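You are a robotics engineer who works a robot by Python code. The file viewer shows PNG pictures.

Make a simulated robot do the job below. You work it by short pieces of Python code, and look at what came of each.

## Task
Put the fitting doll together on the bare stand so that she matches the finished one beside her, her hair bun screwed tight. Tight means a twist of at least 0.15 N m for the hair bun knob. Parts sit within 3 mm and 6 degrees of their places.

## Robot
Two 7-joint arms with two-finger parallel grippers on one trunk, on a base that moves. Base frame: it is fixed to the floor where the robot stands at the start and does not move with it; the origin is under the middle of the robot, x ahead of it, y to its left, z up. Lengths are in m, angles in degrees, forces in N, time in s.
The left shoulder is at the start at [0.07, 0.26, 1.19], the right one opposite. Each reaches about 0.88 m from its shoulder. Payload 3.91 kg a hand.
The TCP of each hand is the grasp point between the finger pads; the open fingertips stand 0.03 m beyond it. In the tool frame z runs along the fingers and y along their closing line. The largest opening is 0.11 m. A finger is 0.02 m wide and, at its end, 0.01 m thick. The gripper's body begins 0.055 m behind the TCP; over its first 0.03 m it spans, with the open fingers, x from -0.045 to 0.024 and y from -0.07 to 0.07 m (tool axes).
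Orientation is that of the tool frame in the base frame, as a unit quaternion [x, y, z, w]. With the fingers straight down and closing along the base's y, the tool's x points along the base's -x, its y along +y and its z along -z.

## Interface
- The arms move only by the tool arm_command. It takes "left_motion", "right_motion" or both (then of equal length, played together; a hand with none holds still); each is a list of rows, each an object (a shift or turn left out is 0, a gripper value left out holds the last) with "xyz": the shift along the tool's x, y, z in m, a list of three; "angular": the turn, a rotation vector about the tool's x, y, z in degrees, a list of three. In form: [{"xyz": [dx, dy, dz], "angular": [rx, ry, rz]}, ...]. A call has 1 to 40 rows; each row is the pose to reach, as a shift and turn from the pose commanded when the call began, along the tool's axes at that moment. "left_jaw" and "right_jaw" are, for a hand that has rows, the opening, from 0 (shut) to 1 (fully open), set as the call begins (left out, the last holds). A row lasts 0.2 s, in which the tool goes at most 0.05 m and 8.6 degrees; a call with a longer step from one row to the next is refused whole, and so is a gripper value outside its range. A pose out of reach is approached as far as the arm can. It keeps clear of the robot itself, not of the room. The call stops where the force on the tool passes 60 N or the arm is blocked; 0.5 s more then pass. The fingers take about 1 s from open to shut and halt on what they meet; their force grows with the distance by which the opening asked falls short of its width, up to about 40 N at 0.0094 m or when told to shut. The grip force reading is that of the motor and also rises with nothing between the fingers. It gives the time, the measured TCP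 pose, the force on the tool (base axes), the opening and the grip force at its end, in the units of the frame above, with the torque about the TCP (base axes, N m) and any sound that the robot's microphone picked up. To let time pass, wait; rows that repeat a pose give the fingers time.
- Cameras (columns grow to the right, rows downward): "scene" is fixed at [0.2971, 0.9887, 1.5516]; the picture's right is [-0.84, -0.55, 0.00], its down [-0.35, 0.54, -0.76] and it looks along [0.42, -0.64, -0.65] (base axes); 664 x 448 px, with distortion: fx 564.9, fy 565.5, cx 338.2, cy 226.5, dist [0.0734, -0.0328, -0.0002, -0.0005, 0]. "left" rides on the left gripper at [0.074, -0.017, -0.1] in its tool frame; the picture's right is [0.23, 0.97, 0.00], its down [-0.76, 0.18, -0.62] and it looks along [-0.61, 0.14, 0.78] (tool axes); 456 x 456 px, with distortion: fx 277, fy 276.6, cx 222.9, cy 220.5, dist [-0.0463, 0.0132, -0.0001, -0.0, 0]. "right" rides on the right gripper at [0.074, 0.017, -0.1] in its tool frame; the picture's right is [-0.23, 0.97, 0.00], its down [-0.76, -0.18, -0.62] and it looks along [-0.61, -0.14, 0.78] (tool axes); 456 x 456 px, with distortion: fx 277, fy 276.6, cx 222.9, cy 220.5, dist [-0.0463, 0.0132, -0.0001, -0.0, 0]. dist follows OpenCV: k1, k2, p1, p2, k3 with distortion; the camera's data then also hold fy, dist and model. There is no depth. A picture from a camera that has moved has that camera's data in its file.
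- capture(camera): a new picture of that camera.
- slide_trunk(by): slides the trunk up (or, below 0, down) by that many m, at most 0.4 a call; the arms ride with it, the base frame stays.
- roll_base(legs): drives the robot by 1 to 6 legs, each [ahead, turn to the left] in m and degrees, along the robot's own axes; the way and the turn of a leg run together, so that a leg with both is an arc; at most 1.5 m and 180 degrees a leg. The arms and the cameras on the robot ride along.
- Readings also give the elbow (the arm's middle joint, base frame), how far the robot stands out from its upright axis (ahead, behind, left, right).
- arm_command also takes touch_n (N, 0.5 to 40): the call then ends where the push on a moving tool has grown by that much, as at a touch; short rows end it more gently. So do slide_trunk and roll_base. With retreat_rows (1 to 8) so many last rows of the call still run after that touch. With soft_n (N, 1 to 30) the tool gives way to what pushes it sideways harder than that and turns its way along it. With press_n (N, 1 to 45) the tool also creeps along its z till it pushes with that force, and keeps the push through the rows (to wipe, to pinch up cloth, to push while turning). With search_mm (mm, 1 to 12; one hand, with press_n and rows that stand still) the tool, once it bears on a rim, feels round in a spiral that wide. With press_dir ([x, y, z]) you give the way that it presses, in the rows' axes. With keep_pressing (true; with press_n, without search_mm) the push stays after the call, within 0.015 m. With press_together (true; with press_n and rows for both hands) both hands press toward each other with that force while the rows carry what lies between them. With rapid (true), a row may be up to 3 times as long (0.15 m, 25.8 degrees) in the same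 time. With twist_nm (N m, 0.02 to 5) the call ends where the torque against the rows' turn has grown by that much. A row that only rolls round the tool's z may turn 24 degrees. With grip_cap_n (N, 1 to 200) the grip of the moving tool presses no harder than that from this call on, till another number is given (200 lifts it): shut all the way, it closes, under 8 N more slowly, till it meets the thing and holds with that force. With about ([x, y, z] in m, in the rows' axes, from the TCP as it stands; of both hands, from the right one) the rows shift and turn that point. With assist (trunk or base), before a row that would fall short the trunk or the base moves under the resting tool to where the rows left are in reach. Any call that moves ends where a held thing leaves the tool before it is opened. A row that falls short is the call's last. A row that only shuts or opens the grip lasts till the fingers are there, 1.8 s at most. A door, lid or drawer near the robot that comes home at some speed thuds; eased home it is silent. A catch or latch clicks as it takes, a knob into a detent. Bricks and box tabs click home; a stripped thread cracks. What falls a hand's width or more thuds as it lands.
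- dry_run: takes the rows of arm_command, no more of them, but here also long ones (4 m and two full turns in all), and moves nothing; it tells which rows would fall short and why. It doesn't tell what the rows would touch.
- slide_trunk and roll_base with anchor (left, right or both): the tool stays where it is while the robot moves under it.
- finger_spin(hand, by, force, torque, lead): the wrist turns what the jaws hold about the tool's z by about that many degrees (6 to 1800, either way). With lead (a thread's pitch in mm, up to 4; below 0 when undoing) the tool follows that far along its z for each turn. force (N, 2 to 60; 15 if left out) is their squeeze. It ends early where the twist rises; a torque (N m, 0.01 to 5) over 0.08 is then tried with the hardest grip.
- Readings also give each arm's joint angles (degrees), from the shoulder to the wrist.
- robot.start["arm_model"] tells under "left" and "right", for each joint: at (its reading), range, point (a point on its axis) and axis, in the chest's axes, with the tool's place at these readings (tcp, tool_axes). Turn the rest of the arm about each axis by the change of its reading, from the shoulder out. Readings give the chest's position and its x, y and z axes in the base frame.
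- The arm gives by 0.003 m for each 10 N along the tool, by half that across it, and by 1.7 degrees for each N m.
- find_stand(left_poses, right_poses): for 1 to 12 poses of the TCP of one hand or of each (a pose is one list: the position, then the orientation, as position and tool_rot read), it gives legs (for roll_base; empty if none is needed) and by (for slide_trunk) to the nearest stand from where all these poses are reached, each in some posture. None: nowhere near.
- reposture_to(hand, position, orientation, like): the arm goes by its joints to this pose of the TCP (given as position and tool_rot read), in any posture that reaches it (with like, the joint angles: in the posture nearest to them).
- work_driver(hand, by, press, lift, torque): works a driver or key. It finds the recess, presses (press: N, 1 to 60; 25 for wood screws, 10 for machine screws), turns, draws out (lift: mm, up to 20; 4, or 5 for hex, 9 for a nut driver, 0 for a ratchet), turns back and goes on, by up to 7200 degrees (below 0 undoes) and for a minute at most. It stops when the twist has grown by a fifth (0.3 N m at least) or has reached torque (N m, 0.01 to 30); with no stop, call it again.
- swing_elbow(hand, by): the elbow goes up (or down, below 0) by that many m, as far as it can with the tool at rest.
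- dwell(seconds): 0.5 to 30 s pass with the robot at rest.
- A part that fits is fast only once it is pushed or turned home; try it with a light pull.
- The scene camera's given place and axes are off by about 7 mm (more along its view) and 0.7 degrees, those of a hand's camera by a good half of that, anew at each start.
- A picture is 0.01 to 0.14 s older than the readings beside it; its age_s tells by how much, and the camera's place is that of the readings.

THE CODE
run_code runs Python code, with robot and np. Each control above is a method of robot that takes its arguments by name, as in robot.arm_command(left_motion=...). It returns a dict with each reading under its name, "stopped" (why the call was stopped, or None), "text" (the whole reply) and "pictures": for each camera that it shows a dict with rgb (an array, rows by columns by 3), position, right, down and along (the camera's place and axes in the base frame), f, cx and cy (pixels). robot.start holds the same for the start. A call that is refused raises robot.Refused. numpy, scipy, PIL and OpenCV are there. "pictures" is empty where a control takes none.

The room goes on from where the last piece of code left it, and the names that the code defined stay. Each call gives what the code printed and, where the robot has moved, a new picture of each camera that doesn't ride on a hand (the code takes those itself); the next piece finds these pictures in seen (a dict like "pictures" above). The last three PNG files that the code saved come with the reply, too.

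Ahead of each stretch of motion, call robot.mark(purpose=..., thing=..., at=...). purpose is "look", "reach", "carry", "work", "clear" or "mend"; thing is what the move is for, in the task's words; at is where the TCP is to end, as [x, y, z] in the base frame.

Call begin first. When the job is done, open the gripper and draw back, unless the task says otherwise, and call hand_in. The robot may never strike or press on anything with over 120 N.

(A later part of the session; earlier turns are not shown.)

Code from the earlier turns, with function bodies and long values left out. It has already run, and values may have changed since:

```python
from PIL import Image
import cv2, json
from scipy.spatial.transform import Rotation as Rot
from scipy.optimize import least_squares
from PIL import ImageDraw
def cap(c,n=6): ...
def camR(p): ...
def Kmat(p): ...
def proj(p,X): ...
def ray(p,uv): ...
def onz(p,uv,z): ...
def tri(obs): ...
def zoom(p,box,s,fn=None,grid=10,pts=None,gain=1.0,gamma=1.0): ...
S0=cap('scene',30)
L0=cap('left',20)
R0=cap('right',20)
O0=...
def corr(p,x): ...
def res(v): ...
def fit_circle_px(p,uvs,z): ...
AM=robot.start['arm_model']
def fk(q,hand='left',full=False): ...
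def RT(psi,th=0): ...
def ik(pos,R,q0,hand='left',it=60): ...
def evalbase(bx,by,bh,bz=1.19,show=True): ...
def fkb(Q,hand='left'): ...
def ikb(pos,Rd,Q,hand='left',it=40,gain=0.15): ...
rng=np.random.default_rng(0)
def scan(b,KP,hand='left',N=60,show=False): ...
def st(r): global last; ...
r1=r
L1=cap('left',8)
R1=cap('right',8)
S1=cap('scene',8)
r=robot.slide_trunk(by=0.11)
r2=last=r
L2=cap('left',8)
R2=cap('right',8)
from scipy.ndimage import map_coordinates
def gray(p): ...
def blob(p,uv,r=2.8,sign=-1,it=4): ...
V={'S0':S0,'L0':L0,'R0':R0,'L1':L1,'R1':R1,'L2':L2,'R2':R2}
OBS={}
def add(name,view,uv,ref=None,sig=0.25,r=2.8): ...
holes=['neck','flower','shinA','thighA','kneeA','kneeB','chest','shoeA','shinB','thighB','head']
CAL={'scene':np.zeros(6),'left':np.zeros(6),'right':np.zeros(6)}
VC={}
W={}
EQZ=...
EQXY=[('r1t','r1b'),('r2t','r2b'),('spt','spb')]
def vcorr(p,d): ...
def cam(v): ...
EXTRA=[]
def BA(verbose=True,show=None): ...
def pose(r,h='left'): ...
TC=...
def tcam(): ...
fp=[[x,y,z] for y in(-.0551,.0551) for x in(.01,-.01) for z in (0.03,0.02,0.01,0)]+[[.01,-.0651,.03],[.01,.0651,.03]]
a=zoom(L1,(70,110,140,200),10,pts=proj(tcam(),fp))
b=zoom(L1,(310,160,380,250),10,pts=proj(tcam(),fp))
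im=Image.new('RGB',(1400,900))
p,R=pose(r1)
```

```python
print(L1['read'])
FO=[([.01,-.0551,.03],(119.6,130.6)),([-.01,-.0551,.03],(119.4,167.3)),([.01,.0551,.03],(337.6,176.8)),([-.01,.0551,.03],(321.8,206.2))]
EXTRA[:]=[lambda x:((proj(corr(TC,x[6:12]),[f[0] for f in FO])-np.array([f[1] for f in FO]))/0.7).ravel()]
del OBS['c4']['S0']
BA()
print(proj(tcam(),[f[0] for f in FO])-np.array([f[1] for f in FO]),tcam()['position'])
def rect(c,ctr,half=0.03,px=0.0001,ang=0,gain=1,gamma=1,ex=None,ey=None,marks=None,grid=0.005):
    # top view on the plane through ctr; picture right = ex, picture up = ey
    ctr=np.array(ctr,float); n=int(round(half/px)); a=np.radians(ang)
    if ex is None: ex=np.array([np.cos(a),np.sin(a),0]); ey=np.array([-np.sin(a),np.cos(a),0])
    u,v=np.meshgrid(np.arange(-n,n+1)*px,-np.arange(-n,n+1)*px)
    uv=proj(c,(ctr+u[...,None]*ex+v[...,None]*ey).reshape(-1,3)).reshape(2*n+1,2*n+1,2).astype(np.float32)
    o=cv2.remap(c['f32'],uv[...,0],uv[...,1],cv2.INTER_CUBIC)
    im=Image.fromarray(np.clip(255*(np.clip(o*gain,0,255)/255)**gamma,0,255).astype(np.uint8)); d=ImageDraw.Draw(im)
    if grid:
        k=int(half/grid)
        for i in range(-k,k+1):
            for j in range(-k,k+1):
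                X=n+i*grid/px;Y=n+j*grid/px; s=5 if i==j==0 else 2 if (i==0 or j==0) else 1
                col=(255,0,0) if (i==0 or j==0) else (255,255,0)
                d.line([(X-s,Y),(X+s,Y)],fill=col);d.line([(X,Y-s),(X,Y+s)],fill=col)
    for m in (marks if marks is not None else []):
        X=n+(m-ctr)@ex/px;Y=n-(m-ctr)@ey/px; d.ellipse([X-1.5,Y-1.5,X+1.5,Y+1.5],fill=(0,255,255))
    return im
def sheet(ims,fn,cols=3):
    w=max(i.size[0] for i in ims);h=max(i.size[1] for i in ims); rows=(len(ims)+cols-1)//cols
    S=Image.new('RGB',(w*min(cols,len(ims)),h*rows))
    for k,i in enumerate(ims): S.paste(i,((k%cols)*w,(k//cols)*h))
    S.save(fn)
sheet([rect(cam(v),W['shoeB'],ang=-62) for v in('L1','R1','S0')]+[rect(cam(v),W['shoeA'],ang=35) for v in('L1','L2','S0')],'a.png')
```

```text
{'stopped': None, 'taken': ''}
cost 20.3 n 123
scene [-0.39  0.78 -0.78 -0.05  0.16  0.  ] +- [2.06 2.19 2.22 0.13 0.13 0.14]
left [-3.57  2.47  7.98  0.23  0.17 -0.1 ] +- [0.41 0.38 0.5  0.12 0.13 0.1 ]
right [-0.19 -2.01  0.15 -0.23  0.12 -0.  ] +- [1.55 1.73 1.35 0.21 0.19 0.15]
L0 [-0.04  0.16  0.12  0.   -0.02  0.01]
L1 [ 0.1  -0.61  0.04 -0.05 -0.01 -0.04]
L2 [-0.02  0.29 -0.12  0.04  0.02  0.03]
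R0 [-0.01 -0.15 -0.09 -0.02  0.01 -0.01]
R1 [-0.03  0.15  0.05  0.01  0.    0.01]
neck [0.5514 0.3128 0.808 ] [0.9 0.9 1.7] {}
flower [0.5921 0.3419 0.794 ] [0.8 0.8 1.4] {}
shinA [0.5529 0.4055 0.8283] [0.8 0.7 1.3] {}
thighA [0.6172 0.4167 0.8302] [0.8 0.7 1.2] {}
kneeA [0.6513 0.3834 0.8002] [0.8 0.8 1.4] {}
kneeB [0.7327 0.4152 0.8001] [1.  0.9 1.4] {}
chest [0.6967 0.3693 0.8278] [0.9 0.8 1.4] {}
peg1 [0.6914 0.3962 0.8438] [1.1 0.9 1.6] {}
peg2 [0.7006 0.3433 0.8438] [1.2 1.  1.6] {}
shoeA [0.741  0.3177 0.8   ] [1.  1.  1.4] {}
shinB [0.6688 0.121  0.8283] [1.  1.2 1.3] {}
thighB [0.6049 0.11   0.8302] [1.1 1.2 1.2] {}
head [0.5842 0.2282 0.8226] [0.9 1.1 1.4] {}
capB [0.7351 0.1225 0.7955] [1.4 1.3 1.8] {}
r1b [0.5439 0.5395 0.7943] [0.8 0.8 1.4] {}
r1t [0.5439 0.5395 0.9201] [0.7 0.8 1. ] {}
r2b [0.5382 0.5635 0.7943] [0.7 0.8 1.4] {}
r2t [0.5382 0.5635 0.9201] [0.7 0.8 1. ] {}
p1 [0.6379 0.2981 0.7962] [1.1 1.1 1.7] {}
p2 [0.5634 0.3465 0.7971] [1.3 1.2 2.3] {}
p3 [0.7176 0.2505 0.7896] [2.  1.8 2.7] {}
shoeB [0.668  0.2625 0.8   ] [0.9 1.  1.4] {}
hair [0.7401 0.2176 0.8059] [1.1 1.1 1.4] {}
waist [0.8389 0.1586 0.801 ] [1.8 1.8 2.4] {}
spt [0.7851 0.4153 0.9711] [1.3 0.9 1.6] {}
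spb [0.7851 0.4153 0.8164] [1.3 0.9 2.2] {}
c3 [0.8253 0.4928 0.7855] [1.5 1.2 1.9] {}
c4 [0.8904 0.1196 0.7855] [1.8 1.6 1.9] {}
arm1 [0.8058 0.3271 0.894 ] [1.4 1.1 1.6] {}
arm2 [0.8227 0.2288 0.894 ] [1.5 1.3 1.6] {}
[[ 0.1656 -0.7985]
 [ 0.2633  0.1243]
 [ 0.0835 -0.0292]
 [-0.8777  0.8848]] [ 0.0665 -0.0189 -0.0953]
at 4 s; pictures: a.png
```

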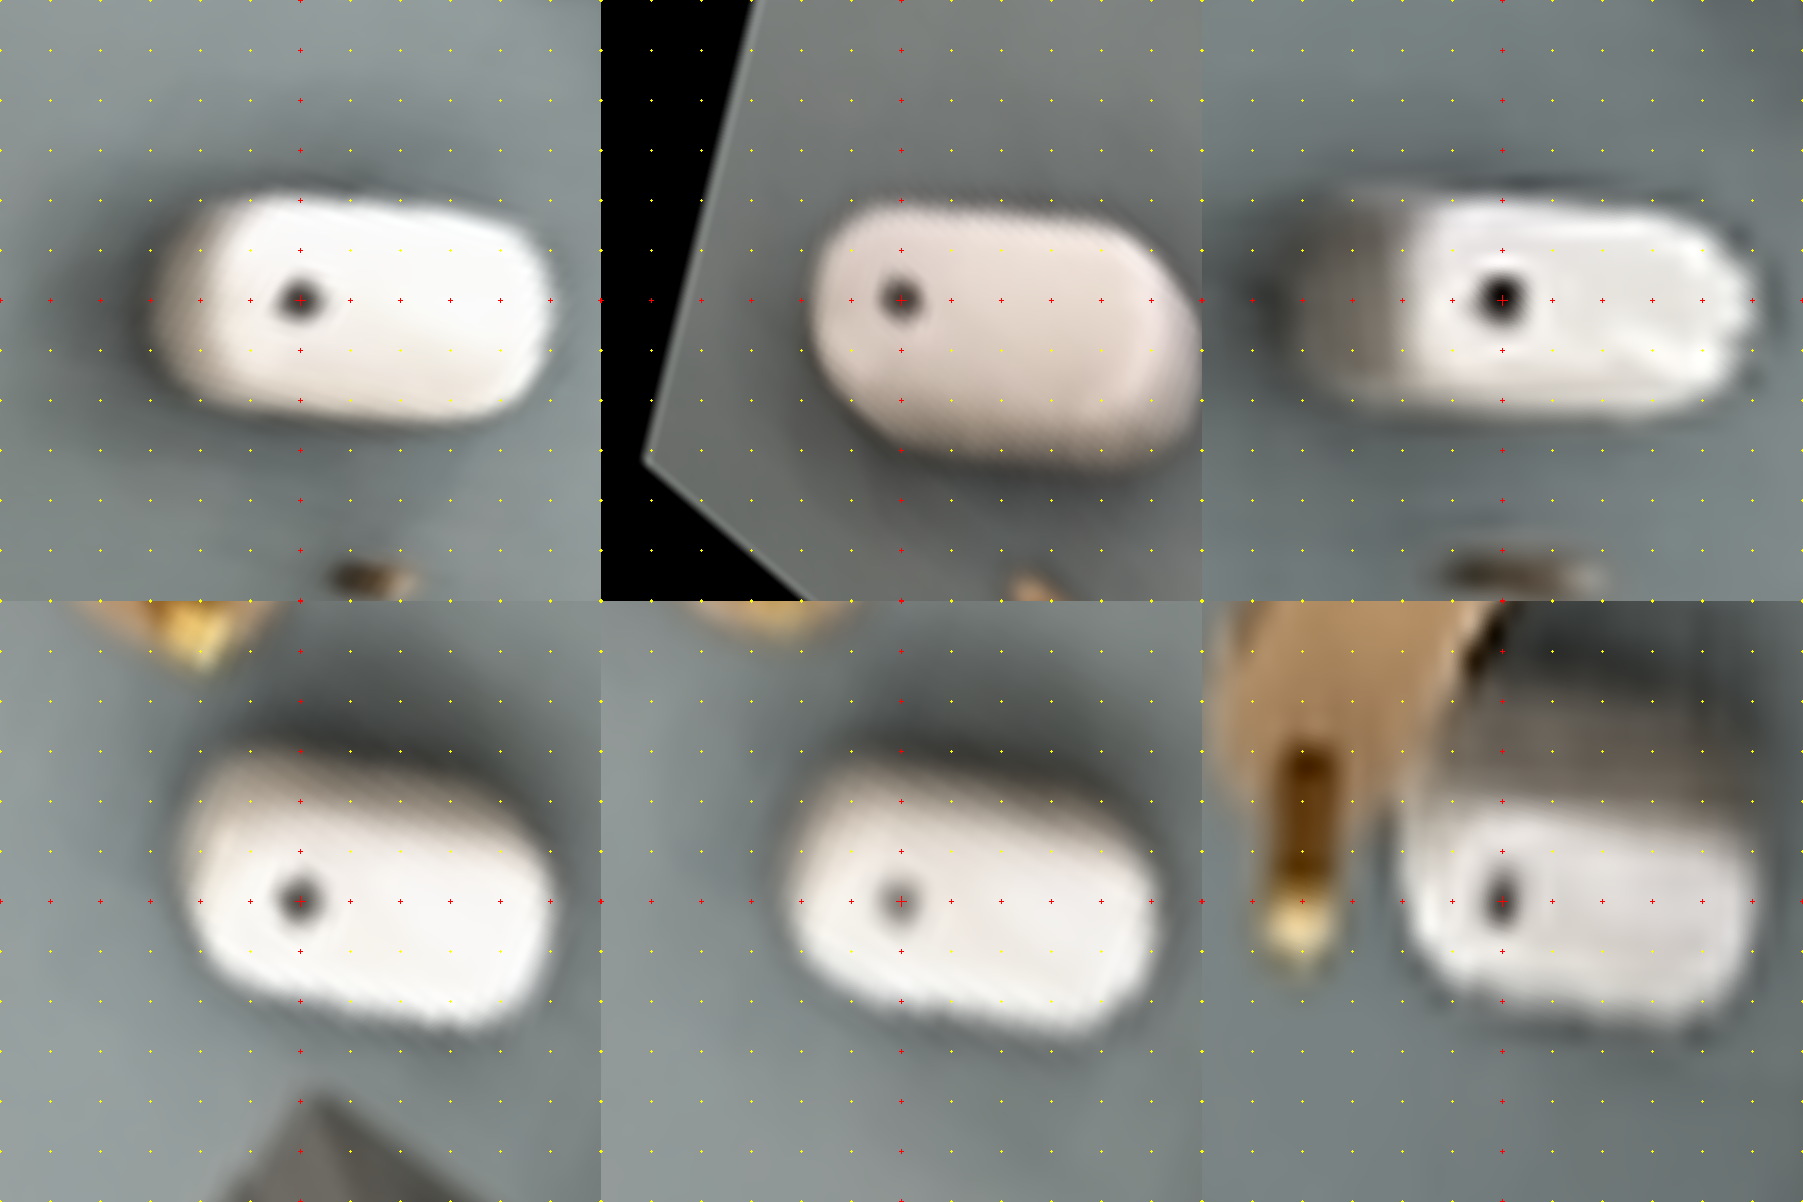

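```python
def pt_of(R,near=0):
    y=R[:,1]; psi=np.degrees(np.arctan2(y[1],y[0]))+90; psi+=360*np.round((near-psi)/360)
    h=np.array([np.cos(np.radians(psi)),np.sin(np.radians(psi)),0]); return psi,np.degrees(np.arctan2(R[:,2]@h,-R[2,2]))
def dirv(a): return np.array([np.cos(np.radians(a)),np.sin(np.radians(a)),0.])
EZ=np.array([0,0,1.])
CMD={}
def Rfrom(p):  # tool orientation from a hand picture's nominal axes
    M=camR(TC) if p['name']=='left' else camR(R0)@pose(robot.start,'right')[1]
    return camR(p).T@M
CMD['left']=dict(p=np.array(last['left_position']),R=Rfrom(L2),psi=180.)
CMD['right']=dict(p=np.array(last['right_position']),R=pose(last,'right')[1],psi=180.)
def mkpath(wps,hand='left',vmax=0.046,wmax=8.0,blend=0.04,n=None,ease=True):
    c=CMD[hand]; psi,th=pt_of(c['R'],c['psi']); P=[np.r_[c['p'],psi,th]]
    for w in wps: P.append(np.r_[w[0],w[1] if w[1] is not None else P[-1][3],w[2] if w[2] is not None else P[-1][4]])
    P=np.array(P); pts=[P[0]]
    for i in range(1,len(P)):
        if i<len(P)-1:
            l0=np.linalg.norm((P[i]-P[i-1])[:3]);l1=np.linalg.norm((P[i+1]-P[i])[:3]); b=wps[i-1][3] if len(wps[i-1])>3 else blend
            a=P[i]+(P[i-1]-P[i])*min(b/max(l0,1e-9),1 if i==1 else .5); e=P[i]+(P[i+1]-P[i])*min(b/max(l1,1e-9),1 if i==len(P)-2 else .5)
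            pts+=list(np.linspace(pts[-1],a,40)[1:]); pts+=[(1-t)**2*a+2*t*(1-t)*P[i]+t*t*e for t in np.linspace(0,1,30)[1:]]
        else: pts+=list(np.linspace(pts[-1],P[i],40)[1:])
    pts=np.array(pts); d=np.diff(pts,axis=0)
    s=np.r_[0,np.cumsum(np.maximum(np.linalg.norm(d[:,:3],axis=1)/vmax,np.hypot(d[:,3],d[:,4])/wmax)+1e-9)]
    def prof(N):
        k=np.arange(N); return np.minimum(1,np.minimum((k+1)*0.4,(N-k)*0.3)) if ease else np.ones(N)
    N=1
    while prof(N).sum()<s[-1]: N+=1
    if n: N=max(N,n)
    ss=np.cumsum(prof(N)); ss*=s[-1]/ss[-1]
    Q=np.stack([np.interp(ss,s,pts[:,j]) for j in range(5)],1)
    e0=Rot.from_matrix(c['R']@RT(psi,th).T).as_rotvec()
    return [(q[:3],Rot.from_rotvec(e0*(1-f)).as_matrix()@RT(q[3],q[4]),q[3]) for q,f in zip(Q,ss/ss[-1])]
def rows_of(path,hand='left'):
    c=CMD[hand]; return [{'xyz':(c['R'].T@(p-c['p'])).tolist(),'angular':np.degrees(Rot.from_matrix(c['R'].T@R).as_rotvec()).tolist()} for p,R,_ in path]
ZB=0.787
def cyl(c,r,z0,z1):
    a=np.linspace(0,2*np.pi,max(6,int(r*2000)),endpoint=False)
    return np.array([[c[0]+q*r*np.cos(t),c[1]+q*r*np.sin(t),z] for z in np.linspace(z0,z1,max(2,int((z1-z0)/0.004)+1)) for t in a for q in((1,) if z<z1-1e-9 else (1,.5))])
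OB={}
for k,r_ in dict(neck=.008,flower=.018,shinA=.0095,shinB=.0095,thighA=.0118,thighB=.0118,kneeA=.0095,kneeB=.0095,head=.026,hair=.026,waist=.012,capB=.007).items(): OB[k]=cyl(W[k],r_,ZB,W[k][2])
W['capA']=np.array([0.5745,0.1712,0.7955]); W['bun']=np.array([0.636,0.171,0.813])
OB['capA']=cyl(W['capA'],.007,ZB,.797);OB['bun']=cyl(W['bun'],.0145,ZB,.815)
OB['shoeA']=np.vstack([cyl(W['shoeA']+dirv(24)*s,.0105,ZB,.8) for s in(0,.008,.016)]);OB['shoeB']=np.vstack([cyl(W['shoeB']+dirv(-66.5)*s,.0105,ZB,.8) for s in(0,.008,.016)])
OB['chest']=np.vstack([cyl(W['chest']+dirv(100)*s,.012,ZB,.829) for s in(-.022,-.01,0,.01,.022)]+[cyl(W[k],.004,.829,.845) for k in('peg1','peg2')])
OB['pelvis']=np.vstack([cyl(W['spb']+dirv(100)*s,.015,ZB,.817) for s in(-.01,0,.01)]+[cyl(W['spb'],.003,.817,.973)])
for k in('arm1','arm2'):
    OB[k+'post']=cyl(W[k],.007,ZB,.89); OB[k]=np.vstack([cyl(W[k],.009,.888,.895),cyl(W[k]+dirv(-80)*.018,.008,.85,.895),cyl(W[k]+dirv(-80)*.03,.008,.8,.85),cyl(W[k]+dirv(-80)*.04,.007,.795,.815)])
for k in('r1','r2'): OB[k]=cyl(W[k+'t'],.0022,.795,.921)
OB['model']=cyl([.904,.727],.06,.79,1.115)
PEGS=[onz(cam('L2'),u,ZB+.008) for u in[(65.5,33),(102,34.7),(139,36.5),(176.7,38.2),(42,78),(110.3,81.3),(212.3,86),(54,115.2)]]+[W['p2'],onz(cam('S0'),(421,281),ZB+.008),onz(cam('S0'),(438.5,241.3),ZB+.008)]
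OB['pegs']=np.vstack([cyl(p,.003,ZB,ZB+.011) for p in PEGS])
def sdbox(X,lo,hi):
    d=np.maximum(np.array(lo)-X,X-np.array(hi)); return np.linalg.norm(np.maximum(d,0),axis=1)+np.minimum(d.max(1),0)
def gdist(X,w):
    Y=X.copy();Y[:,1]=np.abs(Y[:,1]); h=w/2; C_=(X-np.array([.072,-.018,-.098]))@camR(TC).T
    rad=np.hypot(X[:,0],X[:,1])
    return {'tip':sdbox(Y,[-.01,h,0.003],[.01,h+.011,.03]),'finger':sdbox(Y,[-.0115,h,-.06],[.0115,h+.016,.005]),'body':sdbox(X,[-.045,-.07,-.11],[.024,.07,-.055]),
      'cam':sdbox(C_,[-.015,-.015,-.03],[.015,.015,.003]),'stalk':sdbox(X,[0,-.025,-.135],[.08,.005,-.108]),'wrist':np.maximum(rad-.06,np.maximum(X[:,2]+.125,-.3-X[:,2]))}
def clear(path,w,skip=(),top=4,sub=3):
    best={}; ps=[]
    for i in range(len(path)):
        if i: ps+=[(path[i-1][0]*(1-f)+path[i][0]*f,path[i-1][1]@Rot.from_rotvec(Rot.from_matrix(path[i-1][1].T@path[i][1]).as_rotvec()*f).as_matrix(),i) for f in np.arange(1,sub)/sub]
        ps.append((path[i][0],path[i][1],i))
    for p,R,i in ps:
        for k,X in OB.items():
            if k in skip: continue
            for g,d in gdist((X-p)@R,w).items():
                if d.min()<best.get(k,(9,))[0]: best[k]=(d.min(),g,i)
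    print('clear:',[(k,round(v[0]*1e3,1),v[1],v[2]) for k,v in sorted(best.items(),key=lambda kv:kv[1][0])[:top]])
def tcp_for(ref,psi,th,d,h,y=0):
    # TCP so that the fingers' low corner lies d behind the axis ref (along psi) at height h; the axis is at tool y
    R=RT(psi,th); low=np.array([ref[0],ref[1],h])-d*dirv(psi)-y*R[:,1]; return low-R@np.array([-.01,0,.03])
g=tcp_for(W['shoeB'],23.5,25,.006,ZB+.001,-.008); print(g)
pl=mkpath([(g+[0,0.0,.16],30,22,.1),(g+[0,0,.05],23.5,25)])
pr=mkpath([([0.58,-0.22,1.19],150,0)],'right',n=12); pr+= [pr[-1]]*(len(pl)-len(pr))
print(len(pl)); clear(pl,.05)
print(robot.dry_run(left_motion=rows_of(pl),right_motion=rows_of(pr,'right'))['text'])
```

```text
[0.6624 0.2513 0.8194]
23
clear: [('shoeB', np.float64(38.7), 'tip', 22), ('pegs', np.float64(43.0), 'tip', 22), ('hair', np.float64(44.4), 'tip', 22), ('chest', np.float64(54.5), 'tip', 22)]
left hand would fall short: row 15, 16, 17, 18, 19, 20, 21, 22, 23 (row 15: joint 1, 2 at its end (1 is at the shoulder); short by 0.01 m and 4.0 degrees; another posture of the arm reaches the last pose; with assist the robot looks for a place from which the rows are in reach)
at 4 s; pictures: scene
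```

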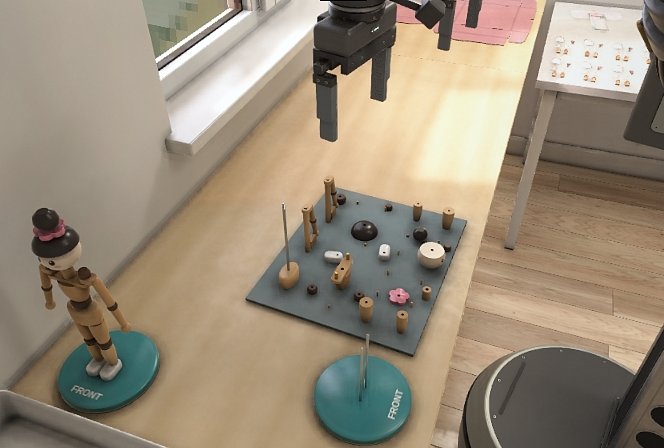

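```python
CH=np.array(last['chest position']); 
def sols(p,psi,th,N=120,hand='left',ch=None):
    rg=np.array(AM[hand]['range']); ch=np.array(last['chest position']) if ch is None else ch
    Q,e,m,el=ikb(np.tile(np.array(p)-ch,(N,1)),np.tile(RT(psi,th),(N,1,1)),rng.uniform(rg[:,0],rg[:,1],(N,7)),hand,it=50)
    i=np.argsort(-np.where(e<1e-3,m,-1)); return Q[i],m[i],e[i]
q0=np.array(last['left_joint angles'])
for tgt in [(g+[0,0,.16],23.5,25),(g+[0,0,.05],23.5,25)]:
    Q,m,e=sols(*tgt); print(np.round(Q[:60:8]),m[:60:8])
    q1=Q[0]; t,Rt,pts,_=fkb(np.linspace(q0,q1,16))
    print(np.c_[t+CH,[pt_of(R,90) for R in Rt],pts[:,3]+CH])
    clear([(a+CH,b,0) for a,b in zip(t,Rt)],.11)
```

```text
[[ 104.   21. -132.  132.  -70.  -33.   42.]
 [ 104.   21. -132.  132.  -70.  -33.   42.]
 [ 104.   21. -132.  132.  -70.  -33.   42.]
 [ 170.  147.  147.   79.  -84.  115.  -43.]
 [  10.    2.   -6.  132.  -17. -115. -137.]
 [ 101.   13.  147.   70.  -84.  115. -172.]
 [  88.  -23.  -61.    2.   84. -115.    8.]
 [ 170.  147.  147.  140.   23. -115.  172.]] [12.1692 12.1681 12.168   0.      0.      0.      0.      0.    ]
[[  0.6316   0.4391   1.2223 180.0456   0.0661   0.4055   0.5276   1.5417]
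 [  0.6075   0.4889   1.2032 181.3308  -2.8102   0.362    0.5636   1.5162]
 [  0.5832   0.5199   1.1705 180.8206  -4.7781   0.3273   0.5934   1.4793]
 [  0.5642   0.5306   1.1282 178.2386  -6.2981   0.3042   0.6163   1.4339]
 [  0.5531   0.5216   1.0818 173.3708  -7.8937   0.2947   0.6317   1.3838]
 [  0.5505   0.4952   1.0371 166.0871 -10.0216   0.2995   0.6394   1.3333]
 [  0.5546   0.4555   0.9987 156.4155 -12.8711   0.318    0.6393   1.2866]
 [  0.5624   0.4075   0.9692 144.6482 -16.137    0.3487   0.6316   1.2473]
 [  0.571    0.3568   0.9491 131.3566 -18.9883   0.3887   0.6169   1.2187]
 [  0.5784   0.3087   0.9372 117.1807 -20.4014   0.4347   0.5955   1.2028]
 [  0.5843   0.2681   0.9315 102.4938 -19.5524   0.4829   0.5684   1.2009]
 [  0.5902   0.2387   0.93    87.2518 -15.8679   0.5296   0.5364   1.2128]
 [  0.5985   0.2225   0.9322  71.2149  -8.9307   0.5712   0.5003   1.2375]
 [  0.6123   0.2202   0.939   54.491    1.1728   0.6047   0.461    1.2731]
 [  0.6335   0.2306   0.9534  38.0473  13.1212   0.6277   0.4193   1.317 ]
 [  0.6624   0.2513   0.9794  23.5     25.       0.6387   0.3761   1.3662]]
clear: [('r1', np.float64(51.1), 'tip', 6), ('r2', np.float64(65.5), 'tip', 6), ('thighA', np.float64(73.0), 'tip', 8), ('head', np.float64(73.4), 'tip', 12)]
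[[  84.   24. -128.  118.  -68.  -45.   29.]
 [  84.   24. -127.  118.  -69.  -45.   29.]
 [  84.   25. -127.  118.  -69.  -45.   29.]
 [   2.    5.   -4.  119.  -37. -100. -117.]
 [  88.  -12. -147.   53.   84.  115.  172.]
 [ -66.  147.   35.  128.  -55.  -48.   40.]
 [  96.  -23.  147.  123.    9.  -40.   55.]
 [ -66.  147.   22.  141.   84. -103. -102.]] [15.9852 15.4053 15.2306 14.7719  0.      0.      0.      0.    ]
[[  0.6316   0.4391   1.2223 180.0456   0.0661   0.4055   0.5276   1.5417]
 [  0.6125   0.4929   1.2    181.0467  -2.9394   0.3671   0.5627   1.5155]
 [  0.5905   0.5308   1.1648 180.5819  -4.8164   0.3356   0.592    1.4796]
 [  0.5703   0.5506   1.1194 178.3982  -5.8774   0.3132   0.6147   1.4362]
 [  0.5551   0.5519   1.0682 174.2824  -6.5205   0.3016   0.6304   1.3881]
 [  0.5464   0.5358   1.016  168.0809  -7.1578   0.3016   0.6388   1.3384]
 [  0.5441   0.5054   0.9673 159.728   -8.1067   0.3132   0.6398   1.2901]
 [  0.5468   0.4646   0.9256 149.2908  -9.4496   0.3354   0.6336   1.2465]
 [  0.5525   0.4182   0.8924 137.0098 -10.9101   0.3668   0.6206   1.2101]
 [  0.5597   0.3712   0.8682 123.2657 -11.857    0.4052   0.6013   1.1831]
 [  0.5678   0.3281   0.8521 108.4293 -11.4836   0.4479   0.5763   1.1668]
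 [  0.5771   0.2925   0.8427  92.6811  -9.0228   0.4922   0.5464   1.1619]
 [  0.5892   0.2668   0.8392  75.9955  -3.878    0.5354   0.5124   1.1683]
 [  0.6064   0.2519   0.8415  58.4192   4.1327   0.5749   0.4751   1.1854]
 [  0.6304   0.2474   0.8508  40.5196  14.2733   0.6085   0.4354   1.2119]
 [  0.6624   0.2513   0.8694  23.5     25.       0.6345   0.3939   1.2459]]
clear: [('thighA', np.float64(0.9), 'tip', 9), ('pegs', np.float64(8.7), 'tip', 13), ('neck', np.float64(11.4), 'tip', 13), ('r1', np.float64(12.9), 'tip', 7)]
at 4 s; pictures: none, as the robot has not moved
```

```python
tg=g+[0,0,.2]; Q,m,e=sols(tg,25,15); print(Q[0],m[0])
t,Rt,pts,_=fkb(np.linspace(q0,Q[0],16)); print((t+CH)[:,2].min()); clear([(a+CH,b,0) for a,b in zip(t,Rt)],.11)
robot.mark(purpose='reach',thing='shoe',at=g.tolist())
r=robot.reposture_to(hand='left',position=tg.tolist(),orientation=Rot.from_matrix(RT(25,15)).as_quat().tolist(),like=Q[0].tolist()); st(r); print(r['text'])
CMD['left']=dict(p=tg,R=RT(25,15),psi=25.)
V['L3']=L3=cap('left',8)
print(pt_of(Rfrom(L3)),L3['position']-Rfrom(L3)@TC['position'],tg)
zoom(L3,(0,0,456,300),4,'a.png',grid=20,pts=proj(cam('L3'),list(W.values())))
```

```text
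[ 110.0087   28.4625 -126.2063  130.1426  -66.5736  -15.3291   31.5561] 13.857449527616666
0.9812278986025418
clear: [('r1', np.float64(88.7), 'tip', 6), ('r2', np.float64(101.5), 'tip', 6), ('chest', np.float64(107.2), 'tip', 9), ('thighA', np.float64(119.6), 'tip', 8)]
t 8.7 stopped None | L [0.663, 0.2522, 1.0197] [0.968, 0.216, 0.127, -0.028] F [0.8, -0.6, 0.0] T [-0.01, -0.02, -0.01] w 0.1102 gf 0.0 q [108.3, 29.9, -122.9, 130.1, -69.6, -15.2, 31.2] chest [0.2132, -0.0003, 1.2989]
time_s: 8.7
left_position: [0.663, 0.2522, 1.0197]
left_tool_rot: [0.968, 0.216, 0.127, -0.028]
left_wrist_force: [0.8, -0.6, 0.0]
left_ft_torque: [-0.01, -0.02, -0.01]
left_grip_width: 0.1102
left_gripper_force: 0.0
left_joint angles: [108.3, 29.9, -122.9, 130.1, -69.6, -15.2, 31.2]
left_elbow: [0.6127, 0.4267, 1.3897]
right_position: [0.6713, 0.02, 1.1774]
right_tool_rot: [-0.001, 1.0, -0.001, 0.0]
right_wrist_force: [-0.2, 0.6, 0.3]
right_ft_torque: [-0.02, -0.01, 0.01]
right_grip_width: 0.11
right_gripper_force: 0.2
right_joint angles: [117.8, -2.0, -99.3, 96.0, -76.7, 26.5, -171.1]
right_elbow: [0.623, -0.2125, 1.47]
trunk travel left (down, up): [-0.81, 0.13]
robot x, y, heading: [0.2158, 0.0, 0.4]
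stands out: [0.506, 0.284, 0.503, 0.323]
chest position: [0.2132, -0.0003, 1.2989]
chest axes: [[1.0, 0.0021, -0.0003], [-0.0021, 1.0, 0.0002], [0.0003, -0.0002, 1.0]]
(np.float64(25.06621349711034), np.float64(14.92587288971208)) [0.6624 0.2534 1.0196] [0.6624 0.2513 1.0194]
at 9 s; pictures: scene, a.png
```

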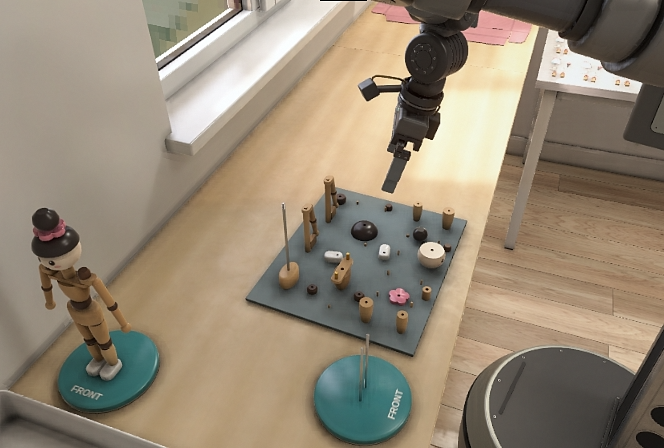

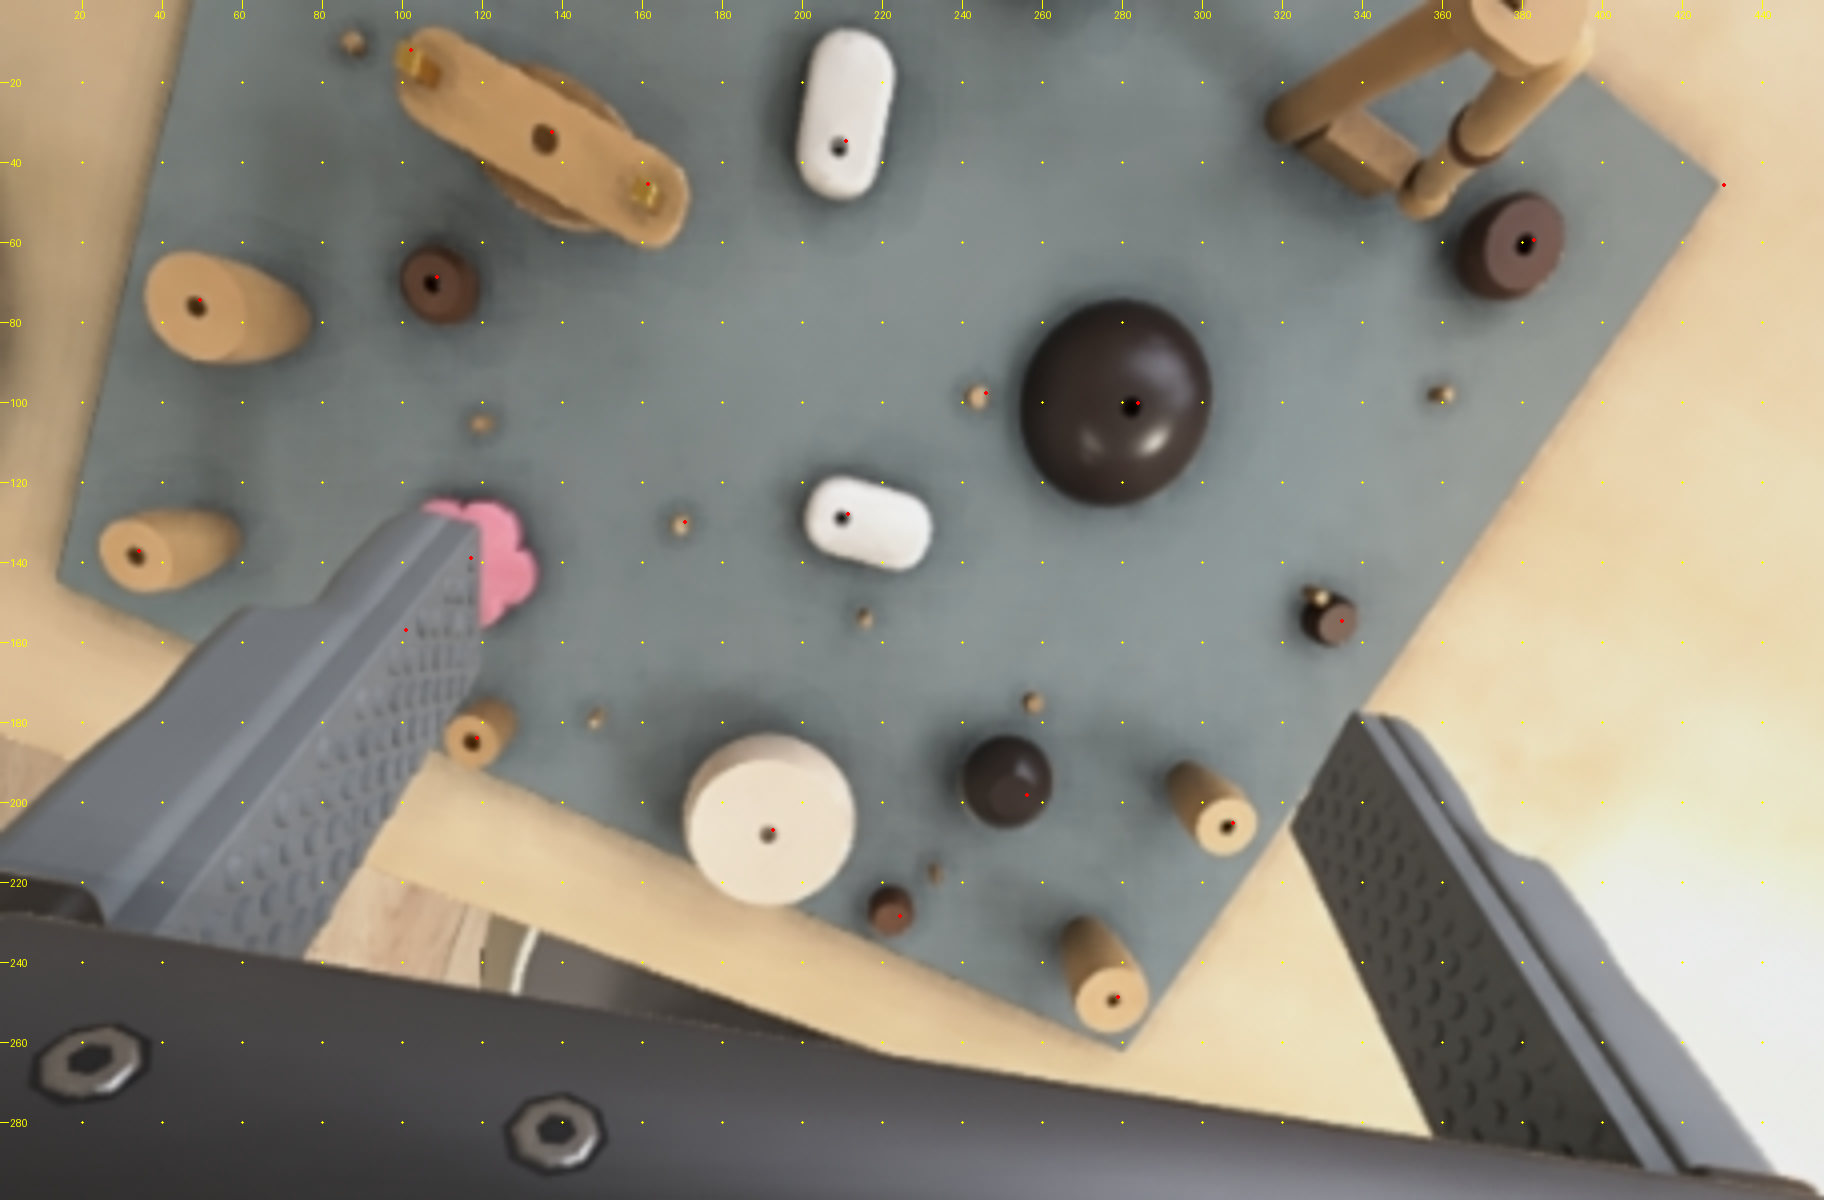

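```python
import re
def auto(view,names,r_mm=4.2,sig=0.25):
    c=cam(view)
    for k in names:
        uv=proj(c,W[k]); d=np.linalg.norm(W[k]-c['position']); rr=max(2.8,r_mm*1e-3*277/d)
        if not(rr<uv[0]<455-rr and rr<uv[1]<455-rr): print('out',k); continue
        u2=blob(V[view],uv,rr,-1,it=8); OBS.setdefault(k,{})[view]=(u2,max(sig,0.15e-3*277/d))
        print(k,np.round(u2-uv,1),end='; ')
    print()
auto('L3',['chest','shoeA','shoeB','kneeA','thighA','shinA','neck','head','shinB','thighB','hair','waist'])
add('c4','L3',(429.3,45.8),sig=.6);add('capB','L3',(333.2,155.7),sig=.5);add('p1','L3',(169.6,130.8),sig=.4);add('p3','L3',(244,98.8),sig=.4)
add('peg1','L3',(101.3,13.5),sig=.7);add('peg2','L3',(160,47.3),sig=.7)
add('bun','L3',(251.7,198.5),sig=.6);add('bun','L2',(52.2,14.5),sig=.6);add('bun','S0',(420,228),sig=.7);add('bun','L1',(6,15.8),sig=.7)
add('capA','L3',(222.4,228.8),sig=.5);add('capA','L0',(36.3,134.2),sig=.5);add('capA','S0',(447,245.5),sig=.5)
add('c1','L3',(13.6,144.3),sig=.6);add('c2','L3',(280,261.8),sig=.6);add('c1','L0',(212.3,129.8),sig=.6);add('c2','R0',(271,160.6),sig=.6)
EQZ+=[('c1','c2'),('c1','c3'),('capA','capB')]
import inspect
PSIG=np.array([.6,.6,.6,.05,.05,.05])
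def BA(verbose=True,show=None,nv=6):
    names=[k for k in OBS if len(OBS[k])>=2]; views=sorted({v for k in names for v in OBS[k] if V[v]['name']!='scene'},key=lambda v:int(v[1:]))
    allv=sorted({v for k in names for v in OBS[k]})
    X0=np.array([W[k] if k in W else tri([(cam(v),o[0]) for v,o in OBS[k].items()])[0] for k in names])
    ni={k:i for i,k in enumerate(names)}; vi={v:i for i,v in enumerate(views)}; cn=['scene','left','right']; o1=18; o2=18+6*len(views)
    per={v:([ni[k] for k in names if v in OBS[k]],np.array([OBS[k][v][0] for k in names if v in OBS[k]]),np.array([OBS[k][v][1] for k in names if v in OBS[k]])) for v in allv}
    memo={}
    def res(x):
        X=x[o2:].reshape(-1,3)*1e-3; r=[]
        for v in allv:
            ci=cn.index(V[v]['name']); a=x[6*ci:6*ci+6]; b=x[o1+6*vi[v]:o1+6*vi[v]+6] if v in vi else np.zeros(0); idx,uv,sg=per[v]
            key=(v,a.tobytes(),b.tobytes(),X[idx].tobytes())
            if key not in memo:
                q=corr(V[v],a)
                if v in vi: q=vcorr(q,b)
                memo[key]=((proj(q,X[idx])-uv)/sg[:,None]).ravel()
            r.append(memo[key])
        r+=[x[0:3]/[4,4,6],x[3:6]/0.45,x[6:9]/[2.5,2.5,4],x[9:12]/0.25,x[12:15]/[2.5,2.5,4],x[15:18]/0.25]
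        r.append((x[o1:o2].reshape(-1,6)/PSIG).ravel())
        for a,b in EQZ:
            if a in ni and b in ni: r.append([(X[ni[a],2]-X[ni[b],2])/3e-4])
        for a,b in EQXY:
            if a in ni and b in ni: r.append((X[ni[a],:2]-X[ni[b],:2])/2e-4)
        for f in EXTRA: r.append(f(x))
        return np.concatenate(r)
    x0=np.r_[np.concatenate([CAL[c] for c in cn]),np.concatenate([VC.get(v,np.zeros(6)) for v in views]),X0.ravel()*1e3]
    s=least_squares(res,x0,loss='soft_l1',f_scale=1.5,x_scale='jac',max_nfev=15,ftol=1e-5)
    sd=np.sqrt(np.diag(np.linalg.pinv(s.jac.T@s.jac)))
    for i,c in enumerate(cn): CAL[c]=s.x[6*i:6*i+6]
    for v in views: VC[v]=s.x[o1+6*vi[v]:o1+6*vi[v]+6]
    for k in names: W[k]=s.x[o2+3*ni[k]:o2+3*ni[k]+3]*1e-3
    if verbose:
        print('cost',round(s.cost,1),'n',len(s.fun)-len(x0))
        for i,c in enumerate(cn[:2]): print(c,np.round(CAL[c],2),'+-',np.round(sd[6*i:6*i+6],2))
        for v in views[-nv:]: print(v,np.round(VC[v],2))
        for k in (show or names): print(k,W[k],np.round(sd[o2+3*ni[k]:o2+3*ni[k]+3],1),{v:tuple(np.round(proj(cam(v),W[k])-o[0],1).tolist()) for v,o in OBS[k].items() if np.linalg.norm(proj(cam(v),W[k])-o[0])>2*o[1]})
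BA()
sheet([rect(cam('L3'),W['shoeB'],ang=-66.5),rect(cam('L3'),W['shoeA'],ang=24),rect(cam('L3'),W['thighA']),rect(cam('L3'),W['chest'],half=.04,px=.04/300,ang=100),rect(cam('L3'),W['head']),rect(cam('L3'),W['hair'],gamma=.6)],'a.png')
```

```text
chest [-1.8  1.9]; shoeA [-1.8  2. ]; shoeB [-1.6  1.1]; kneeA [-1.5  1.7]; thighA [-1.   1.8]; shinA [-0.7  1.2]; neck [-1.1  1.1]; head [-1.2  1.2]; shinB [-1.4  0.9]; thighB [-1.2  0.9]; hair [-1.7  1.1]; waist [-2.2  1.1]; 
cost 24.3 n 172
scene [-0.71  0.37 -0.08 -0.02  0.1   0.  ] +- [1.98 2.   2.17 0.11 0.11 0.13]
left [-3.55  2.59  7.87  0.17  0.16 -0.16] +- [0.32 0.31 0.49 0.08 0.08 0.1 ]
L0 [-0.04  0.33  0.21  0.   -0.02  0.02]
R0 [ 0.07 -0.18 -0.21 -0.01  0.   -0.01]
L1 [-0.15 -0.77 -0.02 -0.03  0.01 -0.02]
R1 [-0.17  0.2   0.13  0.01  0.    0.01]
L2 [-0.17  0.42 -0.42  0.03  0.02  0.04]
L3 [ 0.51 -0.13  0.29 -0.   -0.   -0.03]
neck [0.5505 0.3132 0.8087] [0.5 0.5 1.2] {}
flower [0.5911 0.3423 0.7946] [0.5 0.5 1.3] {}
shinA [0.5523 0.4057 0.8286] [0.5 0.5 1.1] {}
thighA [0.6163 0.4168 0.8307] [0.5 0.5 1.1] {}
kneeA [0.6502 0.3837 0.8009] [0.5 0.5 1.2] {}
kneeB [0.7315 0.4154 0.8008] [0.7 0.6 1.2] {}
chest [0.6955 0.3696 0.8285] [0.6 0.5 1.1] {}
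peg1 [0.6906 0.3963 0.844 ] [0.7 0.6 1.2] {}
peg2 [0.6997 0.3434 0.844 ] [0.7 0.6 1.2] {}
shoeA [0.7395 0.318  0.8007] [0.7 0.5 1.2] {}
shinB [0.6676 0.1216 0.8286] [0.7 0.7 1.1] {}
thighB [0.6037 0.1106 0.8307] [0.7 0.8 1.1] {}
head [0.5831 0.2286 0.8231] [0.6 0.6 1.2] {}
capB [0.7337 0.1232 0.796 ] [0.9 0.9 1.3] {}
r1b [0.5432 0.5396 0.795 ] [0.6 0.7 1.3] {}
r1t [0.5432 0.5395 0.9206] [0.6 0.6 1. ] {}
r2b [0.5376 0.5636 0.795 ] [0.6 0.7 1.3] {}
r2t [0.5376 0.5635 0.9206] [0.6 0.7 1. ] {}
p1 [0.6371 0.2986 0.7966] [0.6 0.6 1.4] {}
p2 [0.5625 0.3469 0.7978] [1.1 1.1 2.2] {}
p3 [0.7161 0.2515 0.7906] [0.8 0.7 1.7] {}
shoeB [0.6669 0.263  0.8007] [0.6 0.5 1.2] {}
hair [0.7389 0.2182 0.8064] [0.7 0.6 1.2] {}
waist [0.8373 0.1594 0.8016] [1.2 1.  1.9] {}
spt [0.784  0.4154 0.9714] [1.1 0.7 1.5] {}
spb [0.784  0.4154 0.8167] [1.1 0.7 2.1] {}
c3 [0.8244 0.4928 0.7852] [1.2 1.  1.4] {}
c4 [0.8902 0.1199 0.7852] [1.3 1.  1.4] {}
arm1 [0.8044 0.3274 0.8945] [1.2 0.9 1.5] {}
arm2 [0.8214 0.2293 0.8945] [1.3 1.  1.4] {}
bun [0.6331 0.1753 0.8148] [0.7 1.2 2.2] {}
capA [0.5736 0.1729 0.796 ] [0.8 0.9 1.4] {}
c1 [0.5121 0.439  0.7852] [0.8 0.8 1.4] {}
c2 [0.5768 0.0659 0.7852] [1.  1.1 1.4] {}
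at 9 s; pictures: a.png
```

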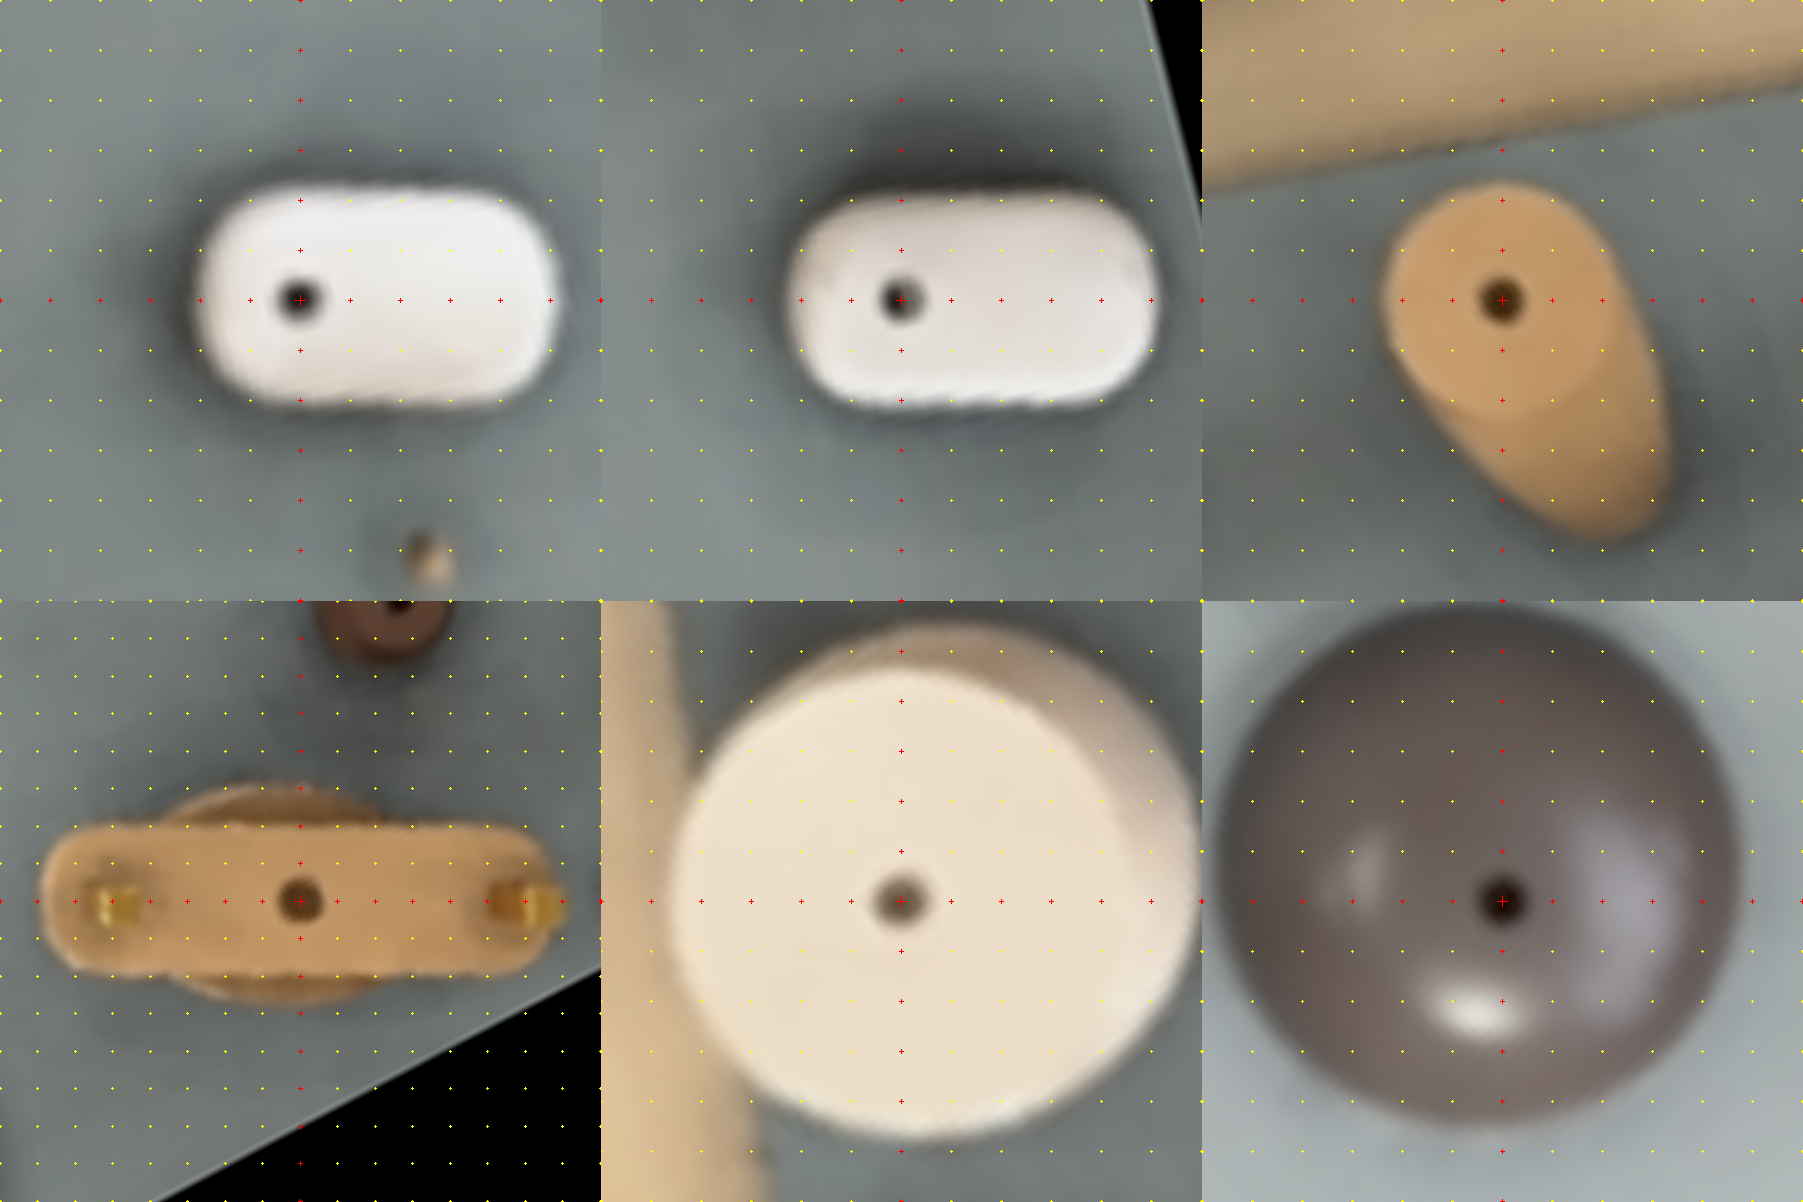

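```python
ZB=0.7866
LOG=[]
def go(wps=None,jaw=None,right=None,path=None,dry=True,chk=None,skip=(),**kw):
    pk={k:kw.pop(k) for k in('vmax','wmax','blend','n','ease') if k in kw}
    pl=path or mkpath(wps,**pk); a=dict(left_motion=rows_of(pl))
    if right is not None:
        pr=right+[right[-1]]*(len(pl)-len(right)); pl=pl+[pl[-1]]*(len(pr)-len(pl)); a=dict(left_motion=rows_of(pl),right_motion=rows_of(pr,'right'))
    if chk is not None: clear(pl,chk,skip)
    if dry:
        t=robot.dry_run(**a)['text']
        if 'short' in t and 'would fall short' in t: raise RuntimeError(t)
    if jaw is not None: a['left_jaw']=float(np.clip(jaw/0.11,0,1))
    r=robot.arm_command(**a,**kw); st(r)
    extra=[l for l in r['text'].split('\n') if not re.match(r'(time_s|left_|right_|trunk travel|robot x|stands out|chest )',l)]
    if extra: print('  >>',extra)
    if r['stopped'] is None and not any(k in kw for k in('press_n','soft_n')): CMD['left']=dict(p=pl[-1][0],R=pl[-1][1],psi=pl[-1][2])
    else:
        p,R=pose(r); i=int(np.argmin([np.linalg.norm(q[0]-p)+0.1*np.linalg.norm(q[1]-R) for q in pl])); same=np.allclose(pl[0][1],pl[-1][1],atol=2e-3)
        CMD['left']=dict(p=p,R=pl[-1][1] if same else R,psi=pl[i][2])
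    if right is not None: CMD['right']=dict(p=pr[-1][0],R=pr[-1][1],psi=pr[-1][2])
    print('   read-cmd mm',np.round((pose(r)[0]-CMD['left']['p'])*1e3,1),'deg',np.round(np.degrees(Rot.from_matrix(pose(r)[1]@CMD['left']['R'].T).as_rotvec()),2),'rows',len(pl))
    LOG.append(r); return r
NV=[3]
def look(n=8):
    NV[0]+=1; v='L%d'%NV[0]; V[v]=p=cap('left',n); p['cmd']=dict(CMD['left']); p['last']=last; return v
def tool_of(v):
    c=cam(v); t=tcam(); R=camR(c).T@camR(t); return c['position']-R@t['position'],R
g=tcp_for(W['shoeB'],23.5,25,.006,ZB+.001,-.008)
pr=mkpath([([0.58,-0.22,1.19],150,0)],'right')
r=go([(g+[0,0,.04],23.5,25)],jaw=0.052,right=pr,chk=.052)
v=look(); print(v)
zoom(V[v],(0,0,456,300),4,'a.png',grid=20,pts=proj(cam(v),list(W.values())))
```

```text
clear: [('shoeB', np.float64(28.7), 'tip', 6), ('pegs', np.float64(32.6), 'tip', 6), ('hair', np.float64(35.7), 'tip', 6), ('bun', np.float64(51.0), 'finger', 6)]
t 10.9 stopped None | L [0.6621, 0.2526, 0.8576] [0.956, 0.201, 0.211, -0.044] F [-0.8, -0.2, 0.0] T [0.04, -0.02, -0.02] w 0.0517 gf 0.1 q [83.0, 24.4, -128.7, 116.3, -65.8, -46.0, 27.0] chest [0.2137, 0.0012, 1.3015]
  >> ["left joints allow a turn about the tool's z of: [200.0, -150.0]", "right joints allow a turn about the tool's z of: [310.0, -30.0]"]
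   read-cmd mm [ 0.9  0.7 -1.4] deg [-0.08  0.09  0.24] rows 8
L4
at 11 s; pictures: scene, a.png
```

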